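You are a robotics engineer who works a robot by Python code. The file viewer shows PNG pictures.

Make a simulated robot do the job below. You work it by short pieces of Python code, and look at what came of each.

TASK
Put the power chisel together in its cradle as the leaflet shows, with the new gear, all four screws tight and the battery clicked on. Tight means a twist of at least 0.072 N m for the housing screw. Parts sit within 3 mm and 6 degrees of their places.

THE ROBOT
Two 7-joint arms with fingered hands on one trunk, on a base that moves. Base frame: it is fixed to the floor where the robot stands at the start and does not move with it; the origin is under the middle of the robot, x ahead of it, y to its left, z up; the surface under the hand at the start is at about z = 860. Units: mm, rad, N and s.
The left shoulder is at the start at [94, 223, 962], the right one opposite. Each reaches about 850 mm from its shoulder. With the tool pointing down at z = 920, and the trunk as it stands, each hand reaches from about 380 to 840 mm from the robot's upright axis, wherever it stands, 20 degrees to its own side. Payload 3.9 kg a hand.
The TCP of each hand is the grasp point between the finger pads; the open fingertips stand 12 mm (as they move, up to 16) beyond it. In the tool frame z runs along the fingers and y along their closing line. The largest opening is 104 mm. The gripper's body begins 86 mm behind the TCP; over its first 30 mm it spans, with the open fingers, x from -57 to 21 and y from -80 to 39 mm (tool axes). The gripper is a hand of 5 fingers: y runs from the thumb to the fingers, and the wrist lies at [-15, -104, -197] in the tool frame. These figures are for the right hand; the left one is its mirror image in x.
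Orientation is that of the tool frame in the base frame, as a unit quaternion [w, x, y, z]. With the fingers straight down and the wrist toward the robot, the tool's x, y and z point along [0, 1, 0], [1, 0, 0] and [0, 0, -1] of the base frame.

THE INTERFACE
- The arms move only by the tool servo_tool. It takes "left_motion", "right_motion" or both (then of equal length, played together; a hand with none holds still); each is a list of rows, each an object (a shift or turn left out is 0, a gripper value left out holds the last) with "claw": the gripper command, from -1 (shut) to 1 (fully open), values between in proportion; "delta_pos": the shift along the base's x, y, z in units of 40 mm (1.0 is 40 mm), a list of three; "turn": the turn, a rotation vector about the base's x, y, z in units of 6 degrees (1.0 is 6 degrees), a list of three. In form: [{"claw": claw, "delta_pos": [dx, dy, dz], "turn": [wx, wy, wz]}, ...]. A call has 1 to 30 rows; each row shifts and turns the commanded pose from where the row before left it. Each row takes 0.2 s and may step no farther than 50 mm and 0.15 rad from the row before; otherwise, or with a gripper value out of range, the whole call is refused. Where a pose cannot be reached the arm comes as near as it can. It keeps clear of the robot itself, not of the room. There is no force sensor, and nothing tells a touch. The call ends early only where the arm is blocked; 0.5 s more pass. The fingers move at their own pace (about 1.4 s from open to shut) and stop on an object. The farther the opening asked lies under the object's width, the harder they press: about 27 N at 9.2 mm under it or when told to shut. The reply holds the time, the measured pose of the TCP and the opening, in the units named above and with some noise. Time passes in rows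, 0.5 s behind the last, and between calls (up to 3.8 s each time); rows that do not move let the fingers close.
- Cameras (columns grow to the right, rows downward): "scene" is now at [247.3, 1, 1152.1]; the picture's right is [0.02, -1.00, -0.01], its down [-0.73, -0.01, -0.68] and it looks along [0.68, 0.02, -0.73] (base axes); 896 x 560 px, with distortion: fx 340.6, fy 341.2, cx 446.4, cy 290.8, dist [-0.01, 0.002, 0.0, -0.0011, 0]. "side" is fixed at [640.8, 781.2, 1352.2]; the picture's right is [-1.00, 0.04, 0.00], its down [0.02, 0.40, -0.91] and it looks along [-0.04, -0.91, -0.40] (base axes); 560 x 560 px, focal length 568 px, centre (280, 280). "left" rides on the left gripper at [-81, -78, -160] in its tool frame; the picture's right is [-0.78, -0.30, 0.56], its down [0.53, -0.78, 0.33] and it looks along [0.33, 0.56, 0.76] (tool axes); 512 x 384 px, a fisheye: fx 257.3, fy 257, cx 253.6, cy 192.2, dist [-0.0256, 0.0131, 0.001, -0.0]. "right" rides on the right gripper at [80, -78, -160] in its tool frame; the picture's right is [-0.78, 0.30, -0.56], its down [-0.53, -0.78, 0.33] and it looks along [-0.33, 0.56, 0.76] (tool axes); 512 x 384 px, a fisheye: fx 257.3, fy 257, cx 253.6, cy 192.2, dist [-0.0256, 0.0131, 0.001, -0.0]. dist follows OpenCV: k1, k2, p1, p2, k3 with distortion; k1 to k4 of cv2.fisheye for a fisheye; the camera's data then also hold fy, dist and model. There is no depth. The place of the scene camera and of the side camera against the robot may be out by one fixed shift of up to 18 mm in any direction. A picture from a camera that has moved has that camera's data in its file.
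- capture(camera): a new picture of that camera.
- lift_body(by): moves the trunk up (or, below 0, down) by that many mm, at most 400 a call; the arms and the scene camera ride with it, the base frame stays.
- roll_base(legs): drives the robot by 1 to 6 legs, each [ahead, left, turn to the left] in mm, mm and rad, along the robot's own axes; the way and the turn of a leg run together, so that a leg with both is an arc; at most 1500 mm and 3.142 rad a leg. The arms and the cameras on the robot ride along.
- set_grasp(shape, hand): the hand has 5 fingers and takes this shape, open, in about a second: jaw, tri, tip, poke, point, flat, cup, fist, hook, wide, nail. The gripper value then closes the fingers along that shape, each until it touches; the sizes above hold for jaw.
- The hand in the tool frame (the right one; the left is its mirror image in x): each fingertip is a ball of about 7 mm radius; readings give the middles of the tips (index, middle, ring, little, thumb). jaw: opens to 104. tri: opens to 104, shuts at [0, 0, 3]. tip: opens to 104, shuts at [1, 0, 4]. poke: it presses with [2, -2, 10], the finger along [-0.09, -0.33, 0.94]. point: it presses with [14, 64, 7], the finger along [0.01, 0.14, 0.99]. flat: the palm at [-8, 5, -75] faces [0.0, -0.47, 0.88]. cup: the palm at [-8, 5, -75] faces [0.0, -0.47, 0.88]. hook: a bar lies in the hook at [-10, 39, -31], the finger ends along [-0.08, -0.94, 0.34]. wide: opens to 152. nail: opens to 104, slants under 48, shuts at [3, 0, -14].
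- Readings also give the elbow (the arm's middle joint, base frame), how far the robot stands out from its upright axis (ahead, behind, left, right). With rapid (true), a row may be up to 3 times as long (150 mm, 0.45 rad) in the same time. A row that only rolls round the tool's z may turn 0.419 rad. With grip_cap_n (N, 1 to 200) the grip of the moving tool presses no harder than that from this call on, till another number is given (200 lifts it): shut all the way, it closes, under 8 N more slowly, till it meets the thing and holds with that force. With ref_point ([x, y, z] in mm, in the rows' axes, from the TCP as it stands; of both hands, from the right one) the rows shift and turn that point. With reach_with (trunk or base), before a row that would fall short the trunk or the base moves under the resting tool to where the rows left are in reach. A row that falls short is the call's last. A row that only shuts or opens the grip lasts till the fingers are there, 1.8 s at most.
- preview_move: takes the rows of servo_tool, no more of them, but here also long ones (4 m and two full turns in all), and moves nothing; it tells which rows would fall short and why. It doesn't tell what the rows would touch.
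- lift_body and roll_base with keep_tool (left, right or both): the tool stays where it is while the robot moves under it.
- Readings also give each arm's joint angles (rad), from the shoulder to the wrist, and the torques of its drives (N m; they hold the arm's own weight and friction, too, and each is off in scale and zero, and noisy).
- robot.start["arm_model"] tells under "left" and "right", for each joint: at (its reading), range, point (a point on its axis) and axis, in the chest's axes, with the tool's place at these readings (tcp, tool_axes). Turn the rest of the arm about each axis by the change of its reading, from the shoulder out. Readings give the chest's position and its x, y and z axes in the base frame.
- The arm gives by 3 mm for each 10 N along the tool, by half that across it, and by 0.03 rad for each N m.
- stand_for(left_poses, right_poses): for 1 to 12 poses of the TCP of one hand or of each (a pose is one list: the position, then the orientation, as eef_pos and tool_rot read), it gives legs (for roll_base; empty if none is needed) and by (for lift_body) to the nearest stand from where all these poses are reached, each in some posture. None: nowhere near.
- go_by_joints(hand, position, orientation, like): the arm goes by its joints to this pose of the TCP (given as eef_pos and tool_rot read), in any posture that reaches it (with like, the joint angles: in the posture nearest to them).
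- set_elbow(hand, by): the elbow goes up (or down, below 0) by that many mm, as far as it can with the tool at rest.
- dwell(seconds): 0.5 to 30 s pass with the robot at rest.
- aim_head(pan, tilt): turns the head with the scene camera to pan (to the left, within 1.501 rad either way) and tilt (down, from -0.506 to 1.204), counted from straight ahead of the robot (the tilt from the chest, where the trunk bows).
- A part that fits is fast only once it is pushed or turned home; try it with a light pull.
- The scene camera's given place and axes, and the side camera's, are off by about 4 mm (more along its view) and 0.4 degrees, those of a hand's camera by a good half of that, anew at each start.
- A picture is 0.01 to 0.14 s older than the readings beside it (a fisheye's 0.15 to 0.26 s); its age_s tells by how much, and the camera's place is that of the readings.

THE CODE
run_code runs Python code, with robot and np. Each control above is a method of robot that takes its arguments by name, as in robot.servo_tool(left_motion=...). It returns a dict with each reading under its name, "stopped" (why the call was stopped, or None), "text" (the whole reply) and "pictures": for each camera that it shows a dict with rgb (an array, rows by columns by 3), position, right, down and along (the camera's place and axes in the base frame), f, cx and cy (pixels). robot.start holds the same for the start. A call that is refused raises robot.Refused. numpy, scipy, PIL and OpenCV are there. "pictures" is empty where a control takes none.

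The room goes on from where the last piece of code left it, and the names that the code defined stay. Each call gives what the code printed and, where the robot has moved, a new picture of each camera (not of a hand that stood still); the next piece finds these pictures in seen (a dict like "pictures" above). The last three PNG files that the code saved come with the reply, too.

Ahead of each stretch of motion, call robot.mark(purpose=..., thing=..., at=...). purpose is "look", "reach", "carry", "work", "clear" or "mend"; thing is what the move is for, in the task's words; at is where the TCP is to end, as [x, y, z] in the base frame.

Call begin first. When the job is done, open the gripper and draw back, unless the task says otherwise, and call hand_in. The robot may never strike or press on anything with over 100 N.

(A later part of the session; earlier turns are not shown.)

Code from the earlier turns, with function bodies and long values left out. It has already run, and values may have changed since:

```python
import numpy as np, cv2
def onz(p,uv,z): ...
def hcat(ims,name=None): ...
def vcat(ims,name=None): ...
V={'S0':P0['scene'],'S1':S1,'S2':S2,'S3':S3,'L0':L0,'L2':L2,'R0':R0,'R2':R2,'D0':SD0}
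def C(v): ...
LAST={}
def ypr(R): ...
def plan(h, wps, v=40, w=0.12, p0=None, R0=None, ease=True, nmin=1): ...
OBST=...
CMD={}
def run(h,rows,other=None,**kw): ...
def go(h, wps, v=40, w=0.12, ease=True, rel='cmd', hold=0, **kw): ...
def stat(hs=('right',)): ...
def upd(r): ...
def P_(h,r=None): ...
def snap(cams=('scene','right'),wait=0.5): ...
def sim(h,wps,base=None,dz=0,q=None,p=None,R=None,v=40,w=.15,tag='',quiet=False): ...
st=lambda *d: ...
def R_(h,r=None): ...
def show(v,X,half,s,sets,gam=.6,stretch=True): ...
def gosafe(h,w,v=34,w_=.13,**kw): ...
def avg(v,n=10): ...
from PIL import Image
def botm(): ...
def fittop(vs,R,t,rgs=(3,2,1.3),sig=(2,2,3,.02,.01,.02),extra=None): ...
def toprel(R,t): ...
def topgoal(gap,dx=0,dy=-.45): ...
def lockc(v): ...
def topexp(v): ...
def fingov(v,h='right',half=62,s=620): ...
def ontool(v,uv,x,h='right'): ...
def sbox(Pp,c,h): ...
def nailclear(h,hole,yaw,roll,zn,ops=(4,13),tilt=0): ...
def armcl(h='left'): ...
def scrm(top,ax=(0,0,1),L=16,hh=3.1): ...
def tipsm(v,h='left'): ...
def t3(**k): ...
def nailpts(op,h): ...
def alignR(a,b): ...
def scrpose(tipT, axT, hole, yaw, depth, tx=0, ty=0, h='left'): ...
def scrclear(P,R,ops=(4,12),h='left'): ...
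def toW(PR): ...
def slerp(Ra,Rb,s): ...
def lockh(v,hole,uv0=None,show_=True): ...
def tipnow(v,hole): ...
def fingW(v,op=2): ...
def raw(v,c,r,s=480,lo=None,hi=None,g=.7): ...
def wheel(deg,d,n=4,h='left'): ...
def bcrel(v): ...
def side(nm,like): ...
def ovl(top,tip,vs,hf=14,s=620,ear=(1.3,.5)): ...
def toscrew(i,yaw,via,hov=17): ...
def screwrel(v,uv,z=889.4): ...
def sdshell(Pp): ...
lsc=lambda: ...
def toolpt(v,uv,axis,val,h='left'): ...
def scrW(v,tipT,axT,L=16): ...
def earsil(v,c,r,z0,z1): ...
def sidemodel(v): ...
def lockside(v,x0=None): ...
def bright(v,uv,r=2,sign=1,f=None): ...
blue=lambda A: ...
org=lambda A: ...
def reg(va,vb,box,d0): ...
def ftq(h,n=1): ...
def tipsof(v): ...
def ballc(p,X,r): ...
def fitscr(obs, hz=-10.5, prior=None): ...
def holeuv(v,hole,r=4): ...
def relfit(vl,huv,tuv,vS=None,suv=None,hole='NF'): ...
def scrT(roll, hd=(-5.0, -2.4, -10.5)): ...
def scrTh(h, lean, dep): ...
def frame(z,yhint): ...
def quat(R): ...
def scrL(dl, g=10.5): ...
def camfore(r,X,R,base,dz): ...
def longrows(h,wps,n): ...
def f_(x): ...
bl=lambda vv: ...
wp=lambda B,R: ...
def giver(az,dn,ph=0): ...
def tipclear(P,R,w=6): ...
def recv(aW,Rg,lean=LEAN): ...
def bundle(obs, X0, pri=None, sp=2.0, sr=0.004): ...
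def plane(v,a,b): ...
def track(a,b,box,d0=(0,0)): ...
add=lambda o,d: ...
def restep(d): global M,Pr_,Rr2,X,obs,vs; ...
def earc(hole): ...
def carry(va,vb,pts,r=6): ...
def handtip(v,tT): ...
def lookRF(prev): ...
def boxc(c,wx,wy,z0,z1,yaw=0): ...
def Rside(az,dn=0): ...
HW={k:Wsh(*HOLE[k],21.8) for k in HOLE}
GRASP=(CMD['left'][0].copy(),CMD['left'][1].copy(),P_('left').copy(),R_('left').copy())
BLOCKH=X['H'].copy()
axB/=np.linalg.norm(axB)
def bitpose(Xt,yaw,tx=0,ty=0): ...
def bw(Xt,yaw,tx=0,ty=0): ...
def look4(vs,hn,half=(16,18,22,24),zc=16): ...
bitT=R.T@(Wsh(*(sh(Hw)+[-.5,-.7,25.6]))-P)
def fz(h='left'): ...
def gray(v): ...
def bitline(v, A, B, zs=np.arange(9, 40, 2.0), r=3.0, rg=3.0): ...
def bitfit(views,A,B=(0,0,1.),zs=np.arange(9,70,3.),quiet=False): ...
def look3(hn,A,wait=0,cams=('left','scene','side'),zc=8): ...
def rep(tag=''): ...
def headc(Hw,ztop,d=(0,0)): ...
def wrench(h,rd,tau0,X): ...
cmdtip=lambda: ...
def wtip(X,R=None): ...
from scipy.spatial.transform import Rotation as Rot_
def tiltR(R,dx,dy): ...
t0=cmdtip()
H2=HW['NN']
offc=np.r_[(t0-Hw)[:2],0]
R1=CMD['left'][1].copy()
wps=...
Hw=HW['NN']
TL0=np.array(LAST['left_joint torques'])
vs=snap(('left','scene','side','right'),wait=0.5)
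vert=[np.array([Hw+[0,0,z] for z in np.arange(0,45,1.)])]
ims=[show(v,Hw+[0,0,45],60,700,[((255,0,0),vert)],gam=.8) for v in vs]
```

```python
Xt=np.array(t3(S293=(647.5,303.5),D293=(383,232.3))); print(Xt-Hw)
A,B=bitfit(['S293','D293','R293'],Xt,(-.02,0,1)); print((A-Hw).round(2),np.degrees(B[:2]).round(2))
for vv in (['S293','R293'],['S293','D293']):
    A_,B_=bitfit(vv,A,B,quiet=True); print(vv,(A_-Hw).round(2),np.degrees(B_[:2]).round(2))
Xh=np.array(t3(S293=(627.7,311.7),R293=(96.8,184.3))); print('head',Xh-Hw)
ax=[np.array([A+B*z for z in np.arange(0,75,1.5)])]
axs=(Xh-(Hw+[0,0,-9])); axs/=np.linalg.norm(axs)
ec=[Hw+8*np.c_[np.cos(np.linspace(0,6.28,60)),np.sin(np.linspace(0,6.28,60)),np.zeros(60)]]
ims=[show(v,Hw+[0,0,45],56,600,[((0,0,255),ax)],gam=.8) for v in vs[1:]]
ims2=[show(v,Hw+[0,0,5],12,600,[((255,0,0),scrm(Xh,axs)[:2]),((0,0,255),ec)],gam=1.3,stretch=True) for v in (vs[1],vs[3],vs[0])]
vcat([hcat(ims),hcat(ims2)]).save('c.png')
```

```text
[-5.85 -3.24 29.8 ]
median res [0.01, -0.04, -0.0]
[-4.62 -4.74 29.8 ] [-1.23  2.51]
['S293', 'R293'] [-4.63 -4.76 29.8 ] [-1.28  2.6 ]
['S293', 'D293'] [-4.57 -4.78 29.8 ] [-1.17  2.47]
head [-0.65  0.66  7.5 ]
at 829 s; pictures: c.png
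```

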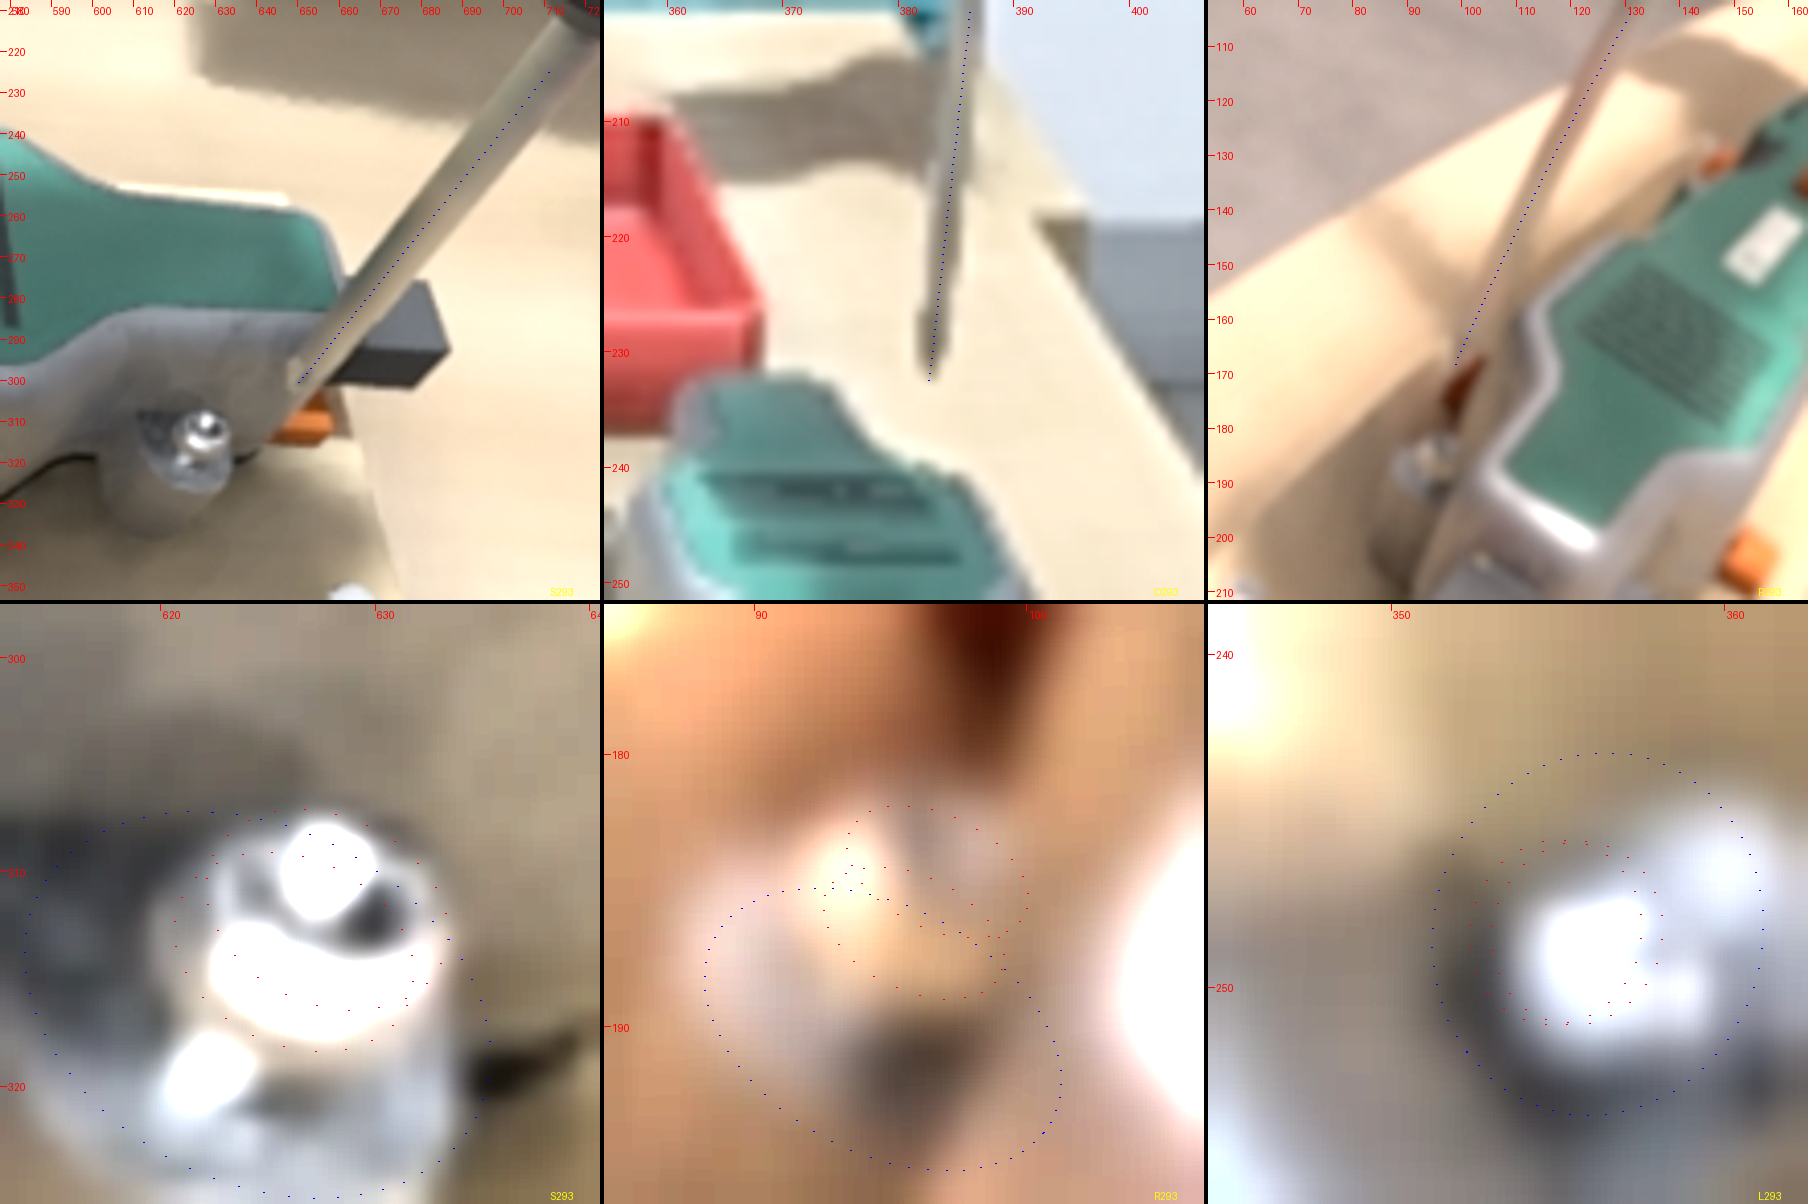

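```python
bitT_old=bitT.copy(); axB_old=axB.copy()
Atrue=A+B*(-0.8)
bitT=R_('left').T@(Atrue-P_('left')); axB=R_('left').T@B; print(bitT_old,bitT,axB_old,axB)
t0=cmdtip(); print('cmd tip',t0-Hw,'true',Atrue-Hw)
R2=tiltR(CMD['left'][1],1.2,-2.4)
d=Hw+[-.75,.9,10.5]-Atrue; print(d)
robot.mark(purpose='work',thing='housing screw (near front)',at=[float(x) for x in (CMD['left'][0]+[5,0,-35]).round(0)])
go('left',[wtip(t0+[d[0],d[1],d[2]+7],R2),wtip(t0+d,R2)],v=6,w=.1); rep('mouth')
TL0=np.array(LAST['left_joint torques'])
vs=snap(('scene','side','right','left'),wait=0)
for v in vs: avg(v,5)
for v in vs:
    if v[0]!='D': lockc(v)
A,B=bitfit(vs[:3],Hw+[-.75,.9,10.5]); print((A-Hw).round(2),np.degrees(B[:2]).round(2))
for vv in ([vs[0],vs[1]],[vs[0],vs[2]]):
    A_,B_=bitfit(vv,A,B,quiet=True); print(vv,(A_-Hw).round(2),np.degrees(B_[:2]).round(2))
ax=[np.array([A+B*z for z in np.arange(-4,30,1.)])]
hcat([show(v,Hw+[0,0,12],15,480,[((0,0,255),ax),((255,0,0),scrm(Xh,(0,0,1))[:1])],gam=1.) for v in vs]).save('c.png')
```

```text
[-35.39   0.24 193.12] [-37.9    8.47 186.62] [ 0.17 -0.02 -0.99] [ 0.17 -0.05 -0.98]
cmd tip [-5.49 -3.84 26.78] true [-4.6  -4.78 29.  ]
[  3.85   5.68 -18.5 ]
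rows 6 err [-0.76 -1.24  3.3 ] [-0.3  -0.39 -0.25] meas-cmd [-0.76 -1.24  3.3 ] [-0.3  -0.39 -0.25]
mouth t 830.7 F [ 0.1 -0.2  0.8] tip [-1.1 -0.4 11.5] cmd z 8.3 ypr [-100.26    2.76    9.87] tau7 -0.08 tau5 -0.01
views ['S294', 'D294', 'R294', 'L294']
S294 2 holes; px before [ 0.1  0.1 -0.2 -0. ] after [ 0.1  0.  -0.1 -0. ]
[-0.01  0.03  0.11  0.    0.    0.  ]
R294 2 holes; px before [0.5 1.  1.3 1.2] after [-0.2 -0.1  0.2  0.1]
[ 1.33  0.57 -0.78  0.   -0.    0.  ]
L294 1 holes; px before [-1.1  0.3] after [-0.1  0. ]
[-0.79  0.21  0.3   0.    0.   -0.  ]
median res [0.04, 0.08, 0.02]
[ 0.17  2.1  10.5 ] [ 0.84 -0.74]
['S294', 'D294'] [ 0.22  2.05 10.5 ] [ 0.39 -0.37]
['S294', 'R294'] [ 0.21  2.06 10.5 ] [ 0.86 -0.76]
at 831 s; pictures: scene, left, side, c.png
```

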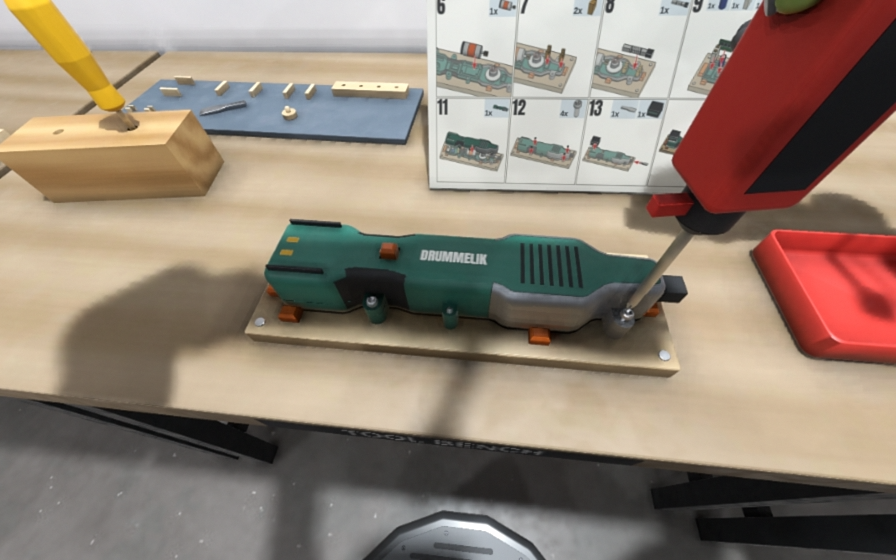

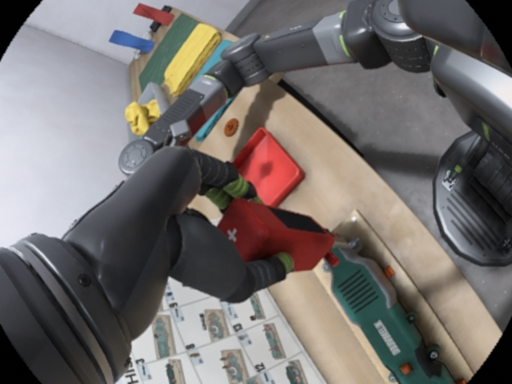

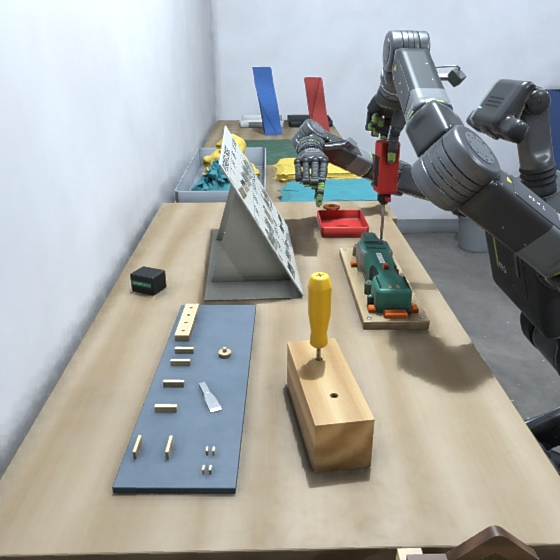

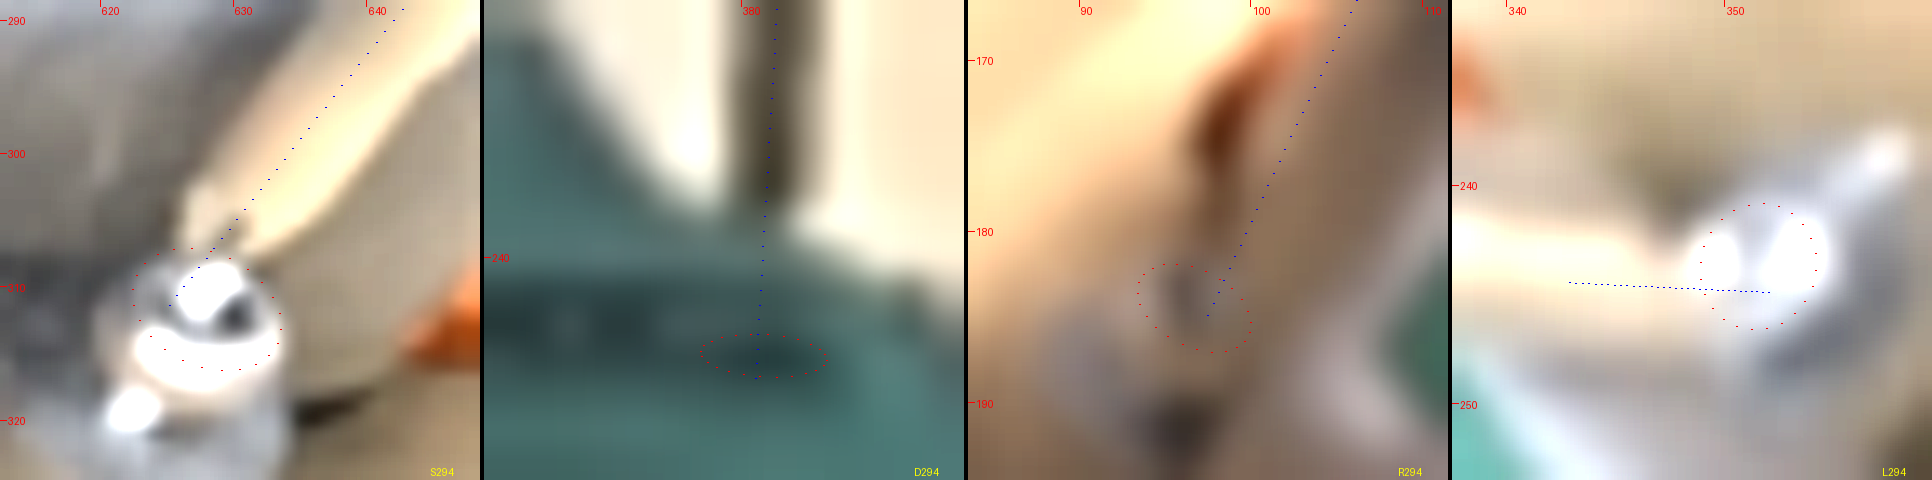

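```python
run('left',[st(-.9,-1.5,-.5),st(0,0,-2.7)]); rep('mouth')
def look5():
    global A,B,vs
    vs=snap(('scene','side','right'),wait=0)
    for v in vs:
        if v[0]!='D': lockc(v)
    A,B=bitfit(vs[:3],Hw+[-.7,.7,8]); print((A-Hw).round(2),np.degrees(B[:2]).round(2))
    ax=[np.array([A+B*z for z in np.arange(-4,30,1.)])]
    hcat([show(v,Hw+[0,0,10],15,480,[((0,0,255),ax),((255,0,0),scrm(Xh,(0,0,1))[:1])],gam=1.) for v in vs]).save('c.png')
look5()
```

```text
mouth t 831.3 F [-0.  -0.  -1.2] tip [-0.8 -0.6  7.3] cmd z 5.1 ypr [-100.11    2.85    9.79] tau7 -0.04 tau5 -0.1
views ['S295', 'D295', 'R295']
S295 2 holes; px before [-0.2  0.1  0.   0. ] after [-0.  0.  0. -0.]
[-0.02  0.01 -0.08  0.    0.    0.  ]
R295 2 holes; px before [0.6 0.7 1.2 1.1] after [-0.1 -0.1  0.1  0.1]
[ 1.26  0.45 -0.69  0.   -0.    0.  ]
median res [0.0, -0.04, -0.06]
[-0.04 -0.48  8.  ] [ 0.18 -0.04]
at 831 s; pictures: scene, left, side, c.png
```

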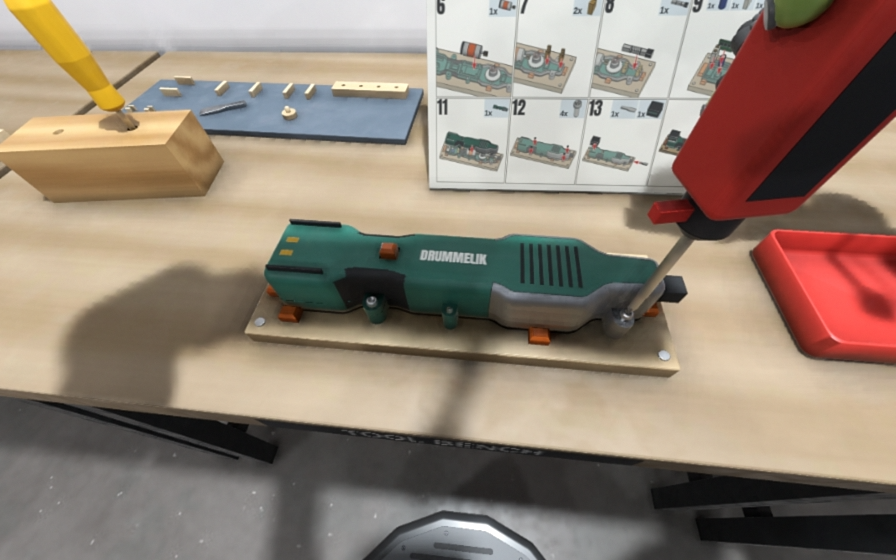

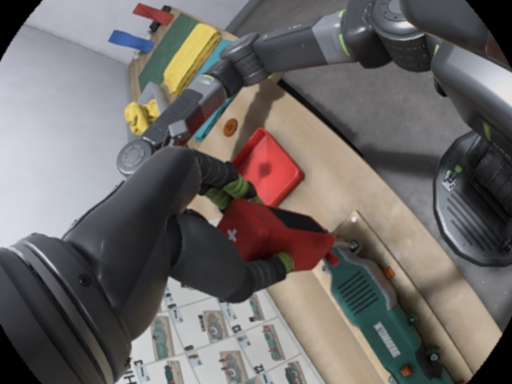

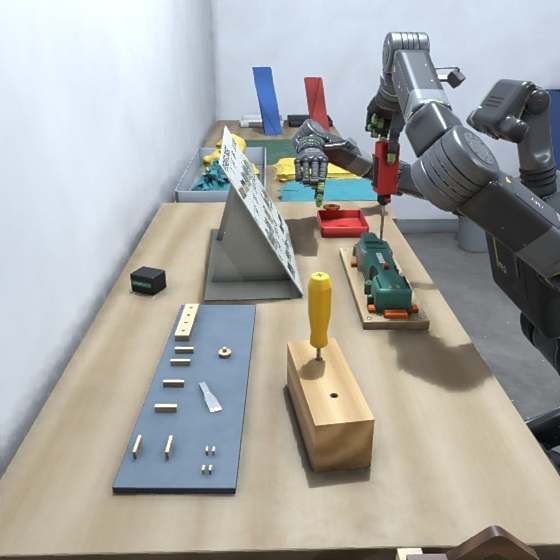

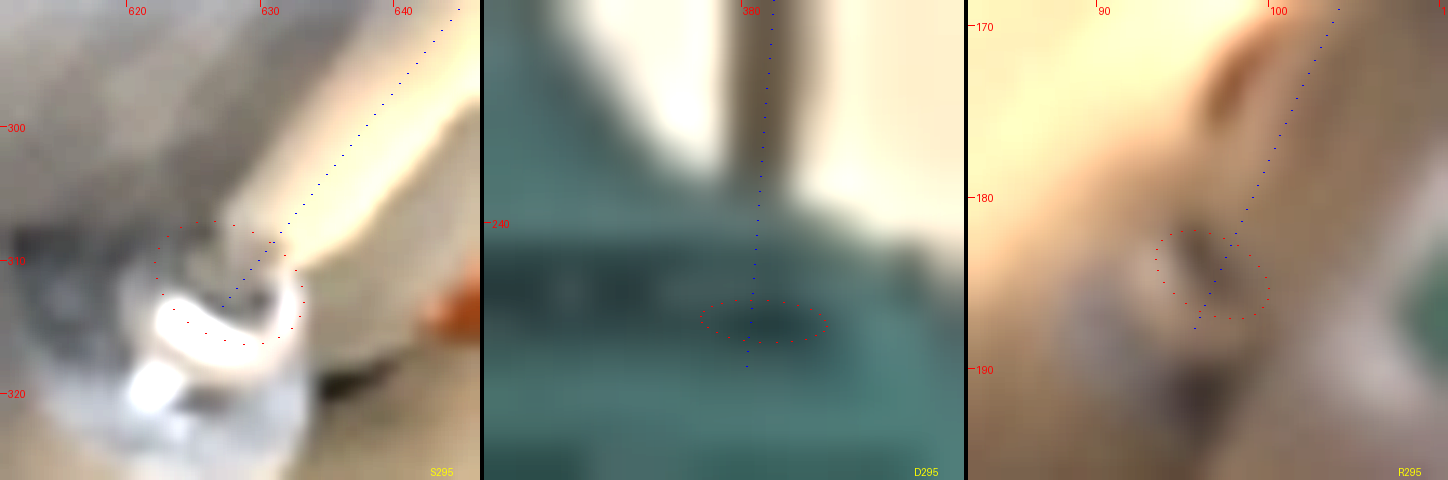

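```python
TL0=np.array(LAST['left_joint torques'])
run('left',[st(-.5,.8,-.6),st(0,0,-2.0),st(0,0,-1.6)]); rep('seat'); look5()
```

```text
seat t 832.1 F [0.  0.8 7.6] tip [-2.  -1.1  6.3] cmd z 0.9 ypr [-100.21    2.86    9.8 ] tau7 -0.08 tau5 -0.11
views ['S296', 'D296', 'R296']
S296 2 holes; px before [ 0.1  0.1 -0.2 -0.2] after [ 0.1  0.1 -0.1 -0. ]
[-0.01  0.01  0.13  0.    0.    0.  ]
R296 2 holes; px before [0.6 1.  1.2 1.1] after [-0.1 -0.   0.1  0. ]
[ 1.1   0.59 -0.44  0.   -0.    0.  ]
median res [-0.0, -0.02, -0.09]
[-1.18  0.94  8.  ] [-0.03  0.05]
at 832 s; pictures: scene, side, c.png
```

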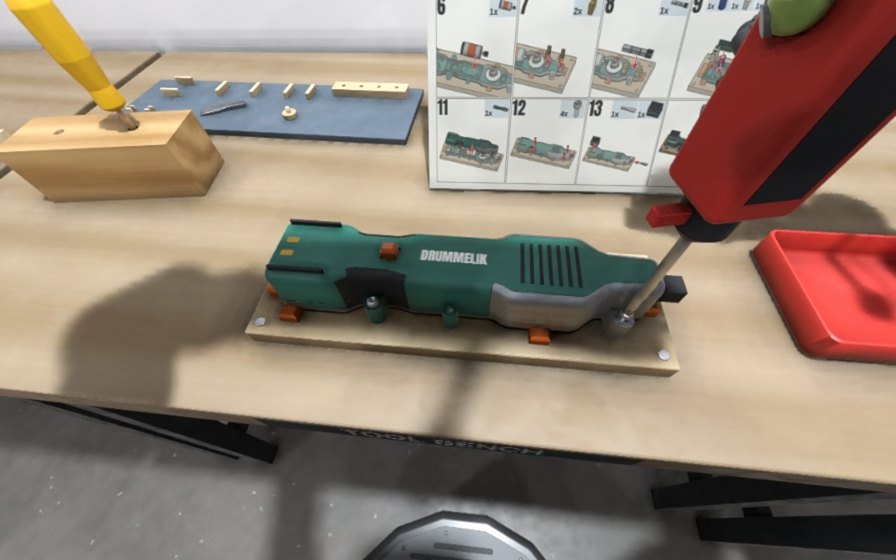

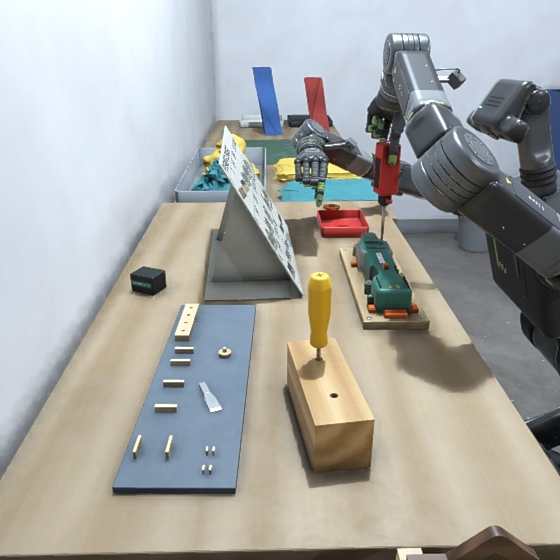

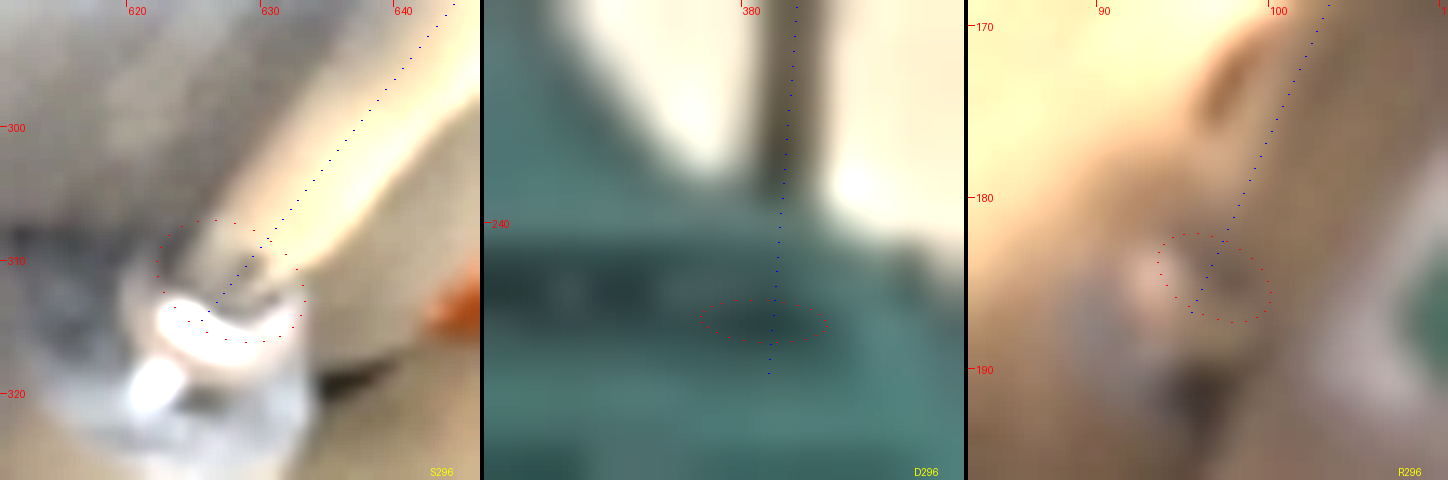

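```python
run('left',[st(0.2,0,-1.3),st(0.1,0,-1.3)]+[st(0,0,-.36)]*13); rep('running'); print(wrench('left',LAST,TL0,Hw+[0,0,4])[0].round(3))
vs=snap(('scene',),wait=0)
upd(robot.dwell(seconds=0.5)); rep('dwell'); print(wrench('left',LAST,TL0,Hw+[0,0,4])[0].round(3))
lockc(vs[0])
hcat([show(v,Hw+[0,0,6],12,480,[((0,0,255),headc(Hw,3.1,(-.65,.7)))],gam=1.) for v in ('S296',vs[0])]).save('c.png')
```

```text
running t 835.1 F [-0.3  1.6 18.4] tip [-1.8 -0.1  1.8] cmd z -6.4 ypr [-100.      2.66    9.73] tau7 -0.13 tau5 -0.21
[-0.3   1.63 18.41  0.03]
views ['S297']
dwell t 837.2 F [-0.2  1.3 17. ] tip [-0.8 -1.4  1.4] cmd z -6.4 ypr [-99.68   2.59   9.79] tau7 -0.28 tau5 -0.01
[-0.13  1.33 16.89  0.24]
S297 2 holes; px before [0.3 0.  0.  0. ] after [ 0.1  0.  -0.   0. ]
[ 0.03  0.02  0.12  0.   -0.    0.  ]
at 838 s; pictures: scene, left, side, c.png
```

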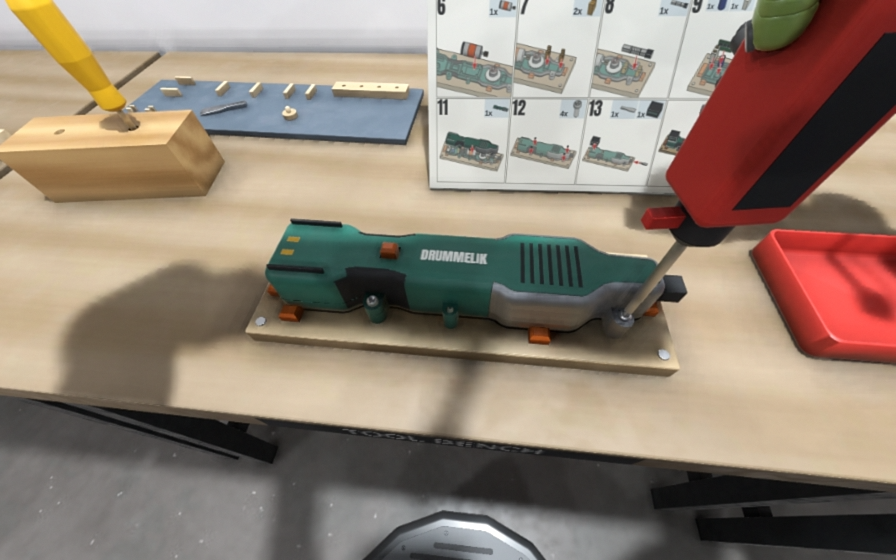

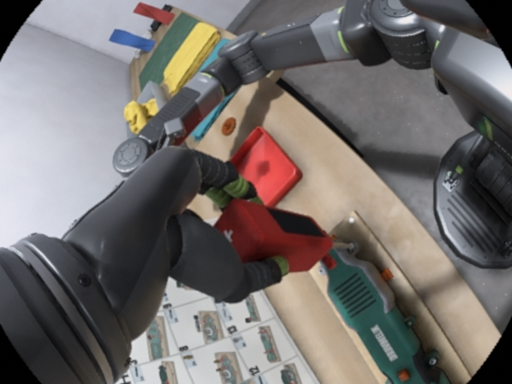

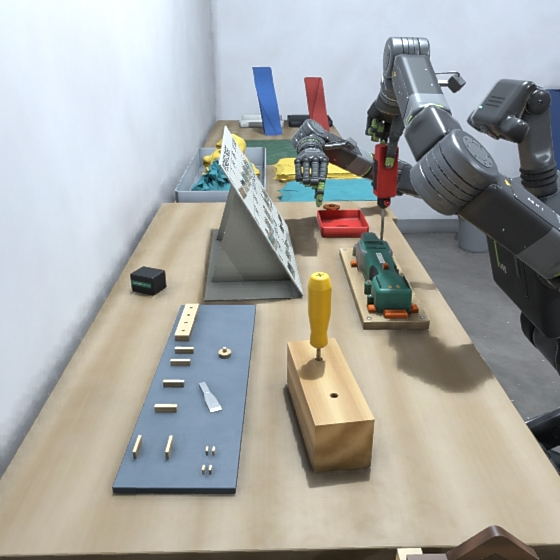

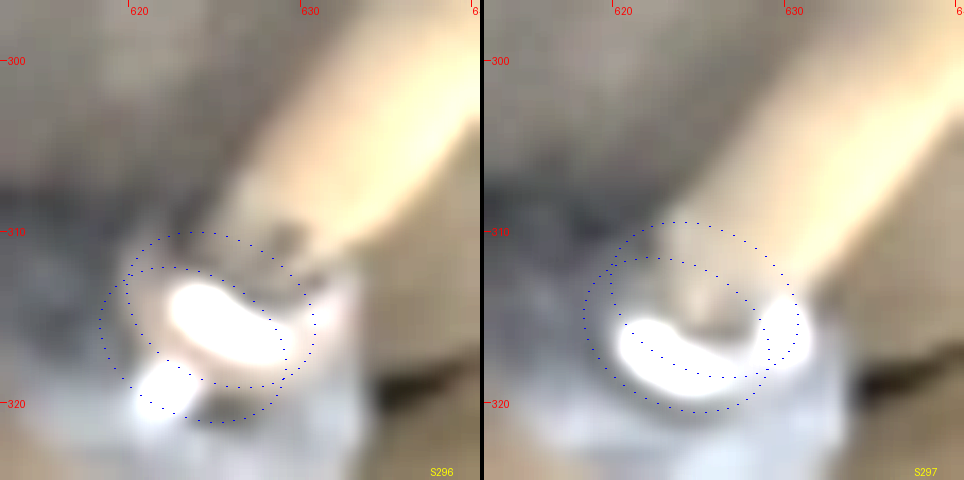

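```python
t0=cmdtip(); R1=CMD['left'][1].copy()
def Rzd(a): return Rot_.from_rotvec([0,0,np.radians(a)]).as_matrix()
yw=lambda y: Rzd(y-ypr(R1)[0])@R1
BH=np.array(BLOCKH,float); print(BH)
wps=[wtip(t0+[0,0,24],R1),wtip(t0+[0,6,52],R1),wtip([375,-330,960],yw(-93)),wtip([385,-110,960],yw(-65)),wtip([430,60,960],yw(-42)),wtip([498,192,960],yw(-18)),wtip([BH[0]-6,BH[1],953],yw(-15)),wtip([BH[0],BH[1],945],yw(-15))]
print(sim('left',wps))
rl=plan('left',wps,36,.13,p0=CMD['left'][0],R0=CMD['left'][1]); print(len(rl))
r=robot.preview_move(left_motion=rl[:30]); print(r['text'][:200])
print(OBST.keys() if hasattr(OBST,'keys') else OBST)
ok=r['text'].startswith('every') and len(rl)<=30
```

```text
[554.56 211.35 929.91]
 rows 18 ikerr 0.000 margin (0.07, 6, 13) {} q [ 2.59  0.86 -1.43  0.79  1.48 -1.78 -0.38] elbow [ 257.  183. 1119.]
[ 2.59  0.86 -1.43  0.79  1.48 -1.78 -0.38]
22
every row is in reach
left fingertips at the last pose, as now bent (base frame): [[582.0, 205.0, 1130.0], [580.0, 221.0, 1134.0], [561.0, 231.0, 1205.0], [564.0, 241.0, 1213.0], [530.0, 213.0, 1134.0
dict_keys(['leafL', 'leafB', 'leafT', 'ydrv', 'block', 'tool'])
at 840 s; pictures: scene, side
```

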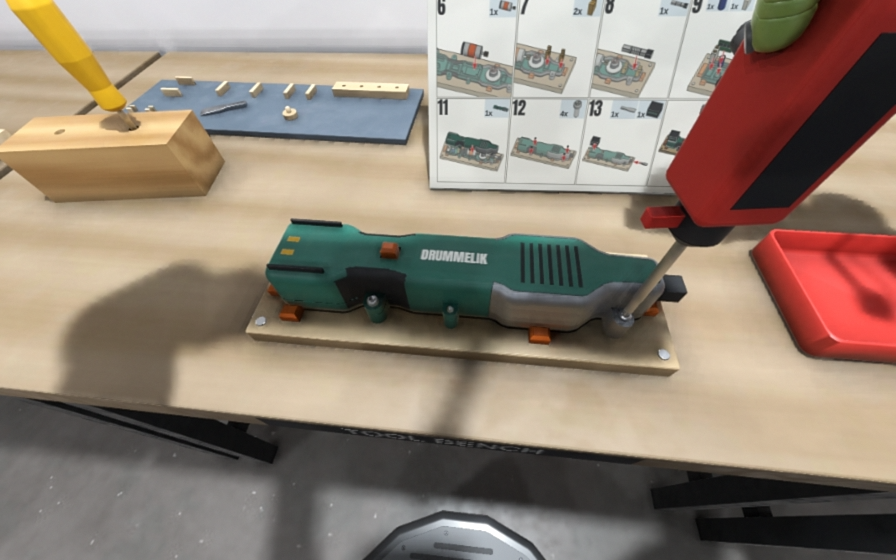

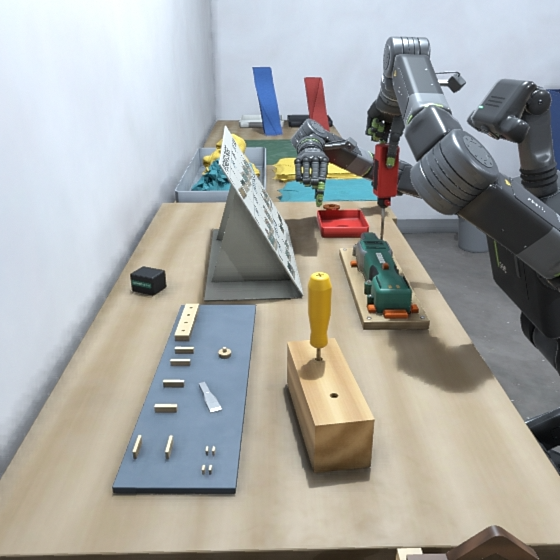

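```python
robot.mark(purpose='carry',thing='cordless driver back to its block',at=[float(x) for x in wps[-1][0].round(0)])
r=gosafe('left',wps,v=36)
stat(['left'])
upd(robot.aim_head(pan=0.75,tilt=0.45))
Hw=BH.copy(); TL0=np.array(LAST['left_joint torques']); rep('hover')
vs=snap(('left','scene','side'),wait=0.5)
for v in vs: avg(v,5)
vert=[np.array([Hw+[0,0,z] for z in np.arange(0,45,1.)])]
hcat([show(v,Hw+[0,0,30],45,620,[((255,0,0),vert)],gam=1.) for v in vs]).save('c.png')
```

```text
rows 22 err [2.22 1.32 1.3 ] [ 0.26  0.05 -0.19] meas-cmd [2.22 1.32 1.3 ] [ 0.26  0.05 -0.19]
left t 846.0 [ 559.96  218.85 1136.79] ypr [-15.18   3.11   9.68] open 31.9 q [ 2.59  0.86 -1.43  0.79  1.47 -1.79 -0.39] m-c [2.22 1.32 1.3 ]
hover t 847.4 F [0. 0. 0.] tip [ 2.5  0.8 15.6] cmd z 15.1 ypr [-15.26   3.     9.73] tau7 -0.04 tau5 0.16
views ['L298', 'S298', 'D298']
at 848 s; pictures: scene, left, side, c.png
```

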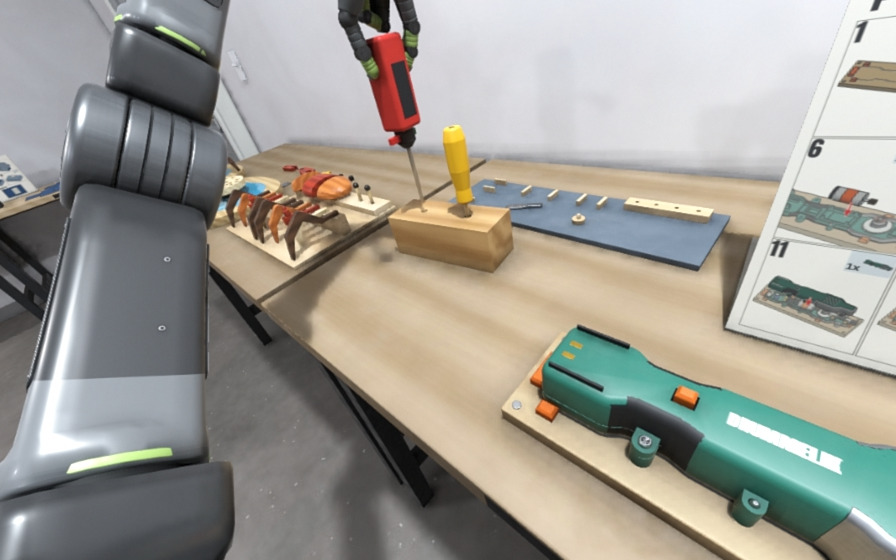

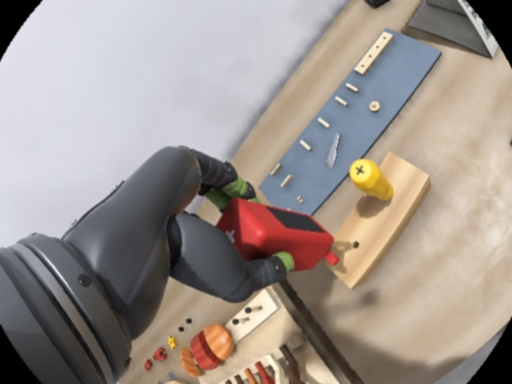

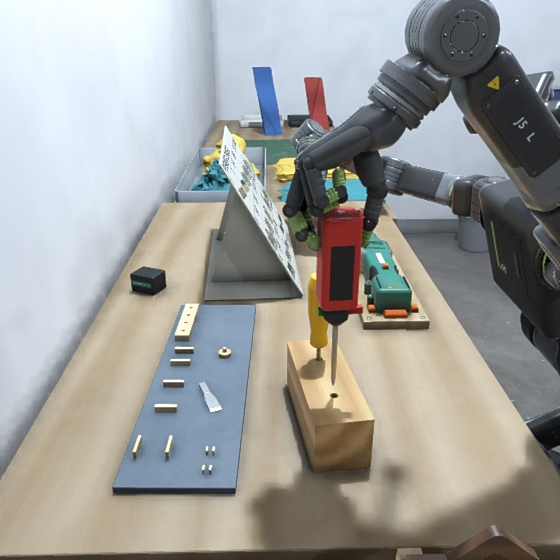

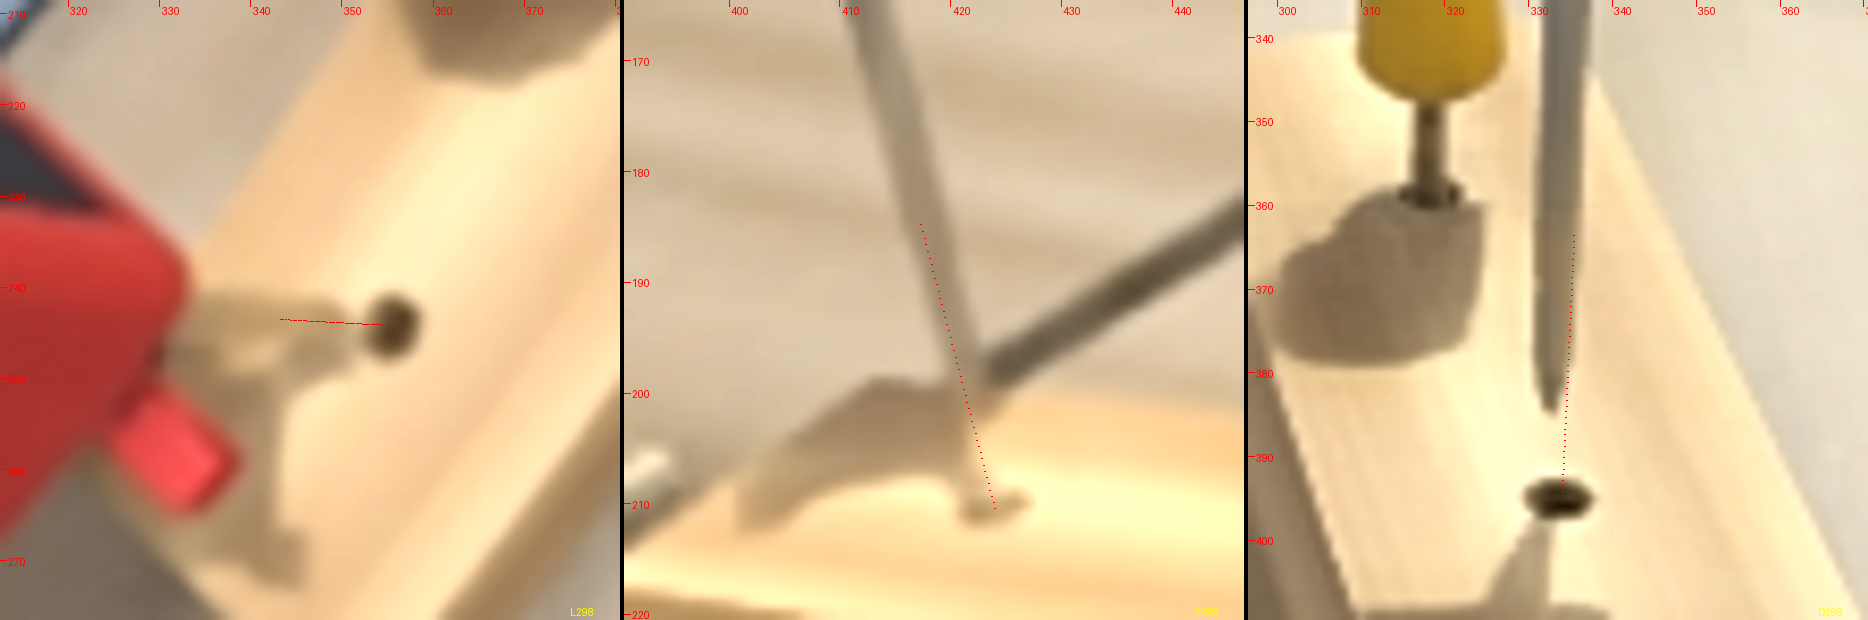

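```python
A,B=bitfit(['S298','D298'],Hw+[1.7,0,14]); print((A-Hw).round(2),np.degrees(B[:2]).round(2))
hD=onz(C('D298'),(333.5,395.0),Hw[2]) if True else None
print('hole by D',hD-Hw)
d0=robot.start['pictures']['side']['rgb']
hcat([Image.fromarray(x).crop((270,200,400,480)).resize((390,840),Image.BICUBIC) for x in (d0,V['D298']['rgb'])]).save('c.png')
print(GRASP[0],ypr(GRASP[1]),GRASP[2],ypr(GRASP[3]), GRASP[2]+GRASP[3]@bitT_old-Hw)
```

```text
median res [0.0, -0.0]
[ 2.57  1.39 14.  ] [0.3  1.06]
hole by D [0.81 1.63 0.  ]
[ 552.68  211.87 1057.62] [ 5.5  0.  10. ] [ 552.88  210.32 1060.22] [ 5.17 -0.14 10.38] [ -0.97  -1.   -66.04]
at 848 s; pictures: c.png
```

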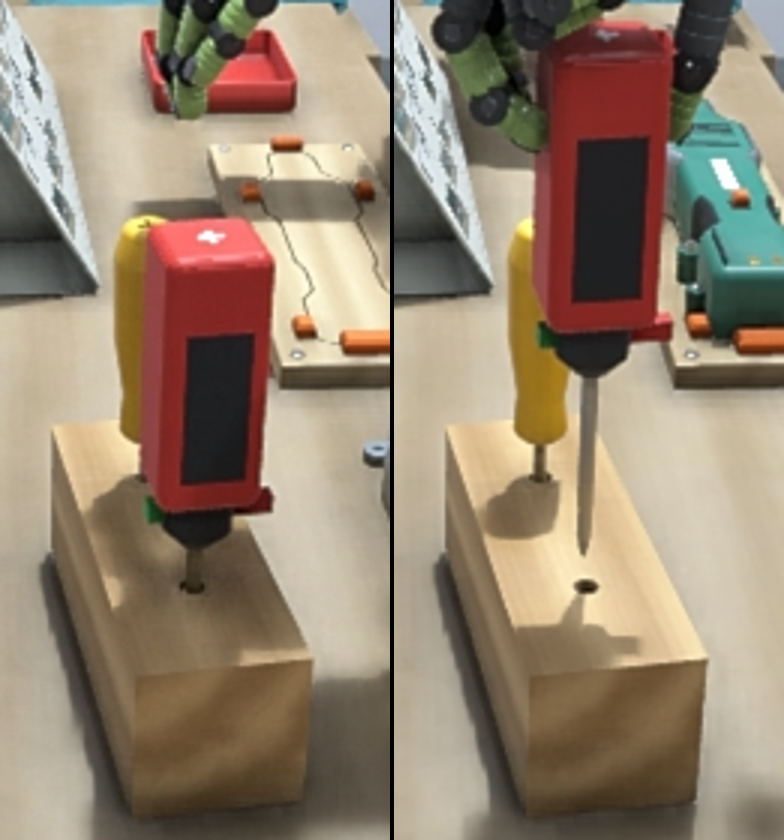

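```python
t0=cmdtip(); R1=tiltR(CMD['left'][1],-.3,-.8)
go('left',[wtip(t0+[-1.8,-.4,-8],R1),wtip(t0+[-1.8,-.4,-21],R1)],v=10,w=.1); rep('mouth')
if fz()[2]<3.5:
    TL0=np.array(LAST['left_joint torques'])
    go('left',[wtip(t0+[-1.8,-.4,-74],R1)],v=16,w=.1); rep('deep')
vs=snap(('side',),wait=0)
hcat([Image.fromarray(x).crop((290,260,380,420)).resize((450,800),Image.BICUBIC) for x in (d0,V[vs[0]]['rgb'])]).save('c.png')
```

```text
rows 3 err [ 0.87  1.21 -1.23] [-0.02 -0.06 -0.19] meas-cmd [ 0.87  1.21 -1.23] [-0.02 -0.06 -0.19]
mouth t 849.1 F [ 0.4 -0.5 -1.7] tip [-0.7  0.8 -7.1] cmd z -5.9 ypr [-15.14   2.84  10.28] tau7 -0.11 tau5 0.02
rows 5 err [ 2.21 -0.85  3.14] [ 0.53 -0.21 -0.16] meas-cmd [ 2.21 -0.85  3.14] [ 0.53 -0.21 -0.16]
deep t 851.2 F [ 0.7 -0.2 -1.8] tip [  1.1   0.5 -55.8] cmd z -58.9 ypr [-15.09   2.84  10.85] tau7 -0.07 tau5 -0.08
views ['D299']
at 851 s; pictures: scene, left, side, c.png
```

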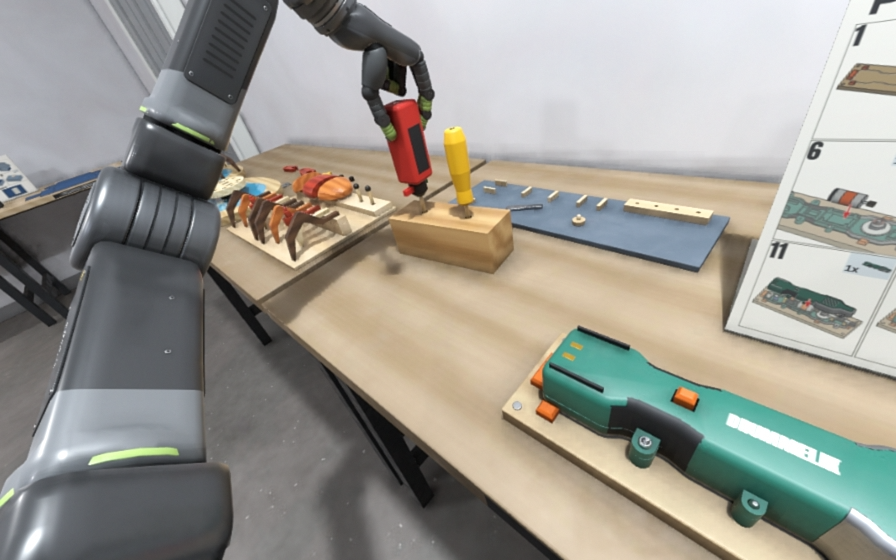

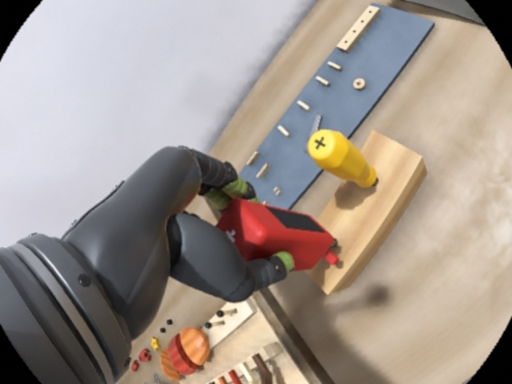

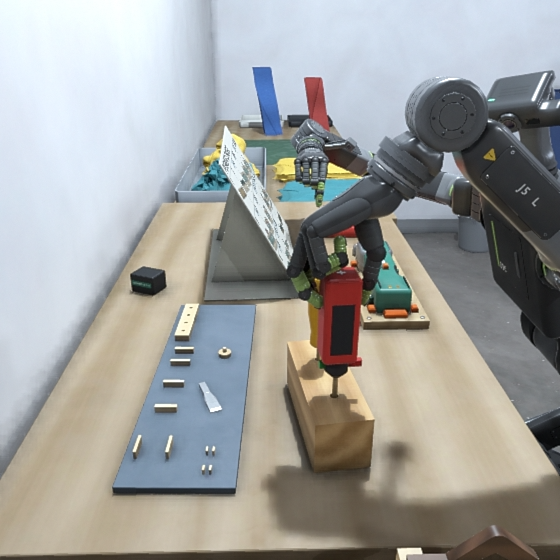

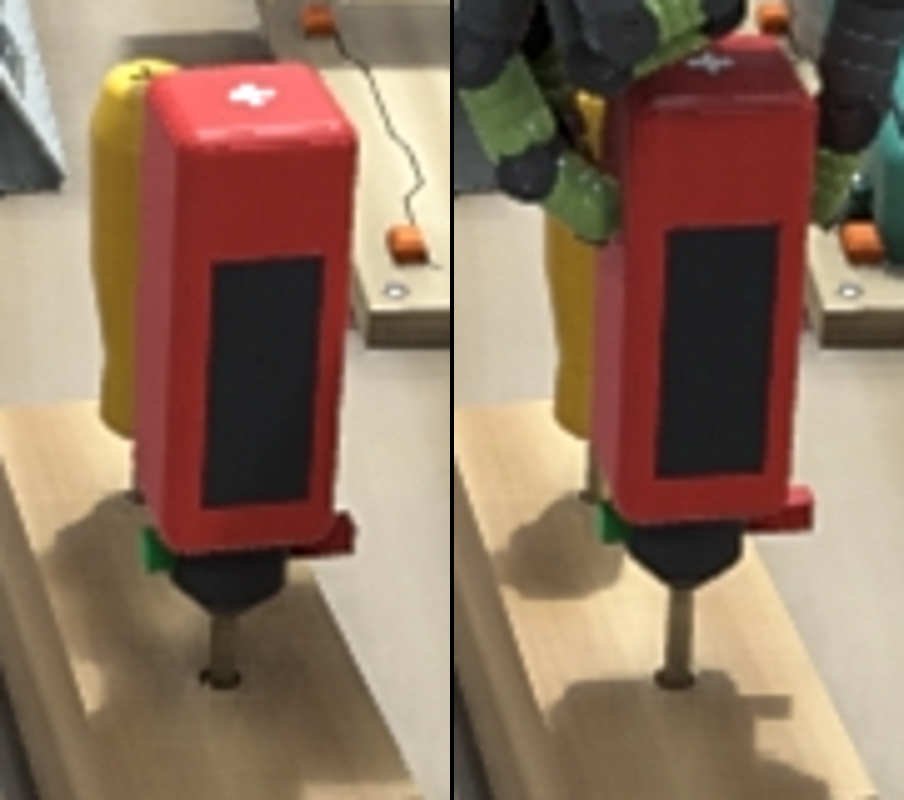

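```python
TL0=np.array(LAST['left_joint torques'])
run('left',[st(-.3,0,-4),st(0,0,-3)]); rep('bottom')
vs=snap(('side','scene','left'),wait=0.5)
for v in vs: avg(v,8)
hcat([Image.fromarray(x).crop((290,260,380,420)).resize((360,640),Image.BICUBIC) for x in (d0,V[vs[0]]['rgb'])]).save('c.png')
Xc=np.array([720,128,871.])
vv=['R100','R102','L124','L125','R137','S188','L260','L262','L264','L298',vs[0],vs[1]]
ims=[]
for v in vv:
    try: ims.append(show(v,Xc,55,420,[],gam=.8)); print(v,(C(v)['position']-Xc).round(0), 'mm/px',round(np.linalg.norm(C(v)['position']-Xc)/C(v)['f'],2))
    except Exception as e: print(v,e)
vcat([hcat(ims[i:i+4]) for i in range(0,len(ims),4)]).save('d.png')
```

```text
bottom t 852.0 F [-0.5  0.2  1.8] tip [ -1.3  -1.8 -64.5] cmd z -65.9 ypr [-15.12   2.87  10.77] tau7 -0.06 tau5 0.01
views ['D300', 'S300', 'L300']
R100 [-23.  75. 213.] mm/px 0.88
R102 [-23.  75. 212.] mm/px 0.88
L124 [-91.  75. 223.] mm/px 0.98
L125 [-93.  81. 236.] mm/px 1.04
R137 [-97.  23. 249.] mm/px 1.04
S188 [-486. -393.  258.] mm/px 1.99
L260 [-237.  -33.  389.] mm/px 1.78
L262 [-237.  -34.  330.] mm/px 1.58
L264 [-236.  -33.  416.] mm/px 1.86
L298 [-258.    4.  411.] mm/px 1.89
D300 [-75. 661. 471.] mm/px 1.44
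S300 [-502. -323.  292.] mm/px 1.95
at 853 s; pictures: scene, left, side, c.png, d.png
```

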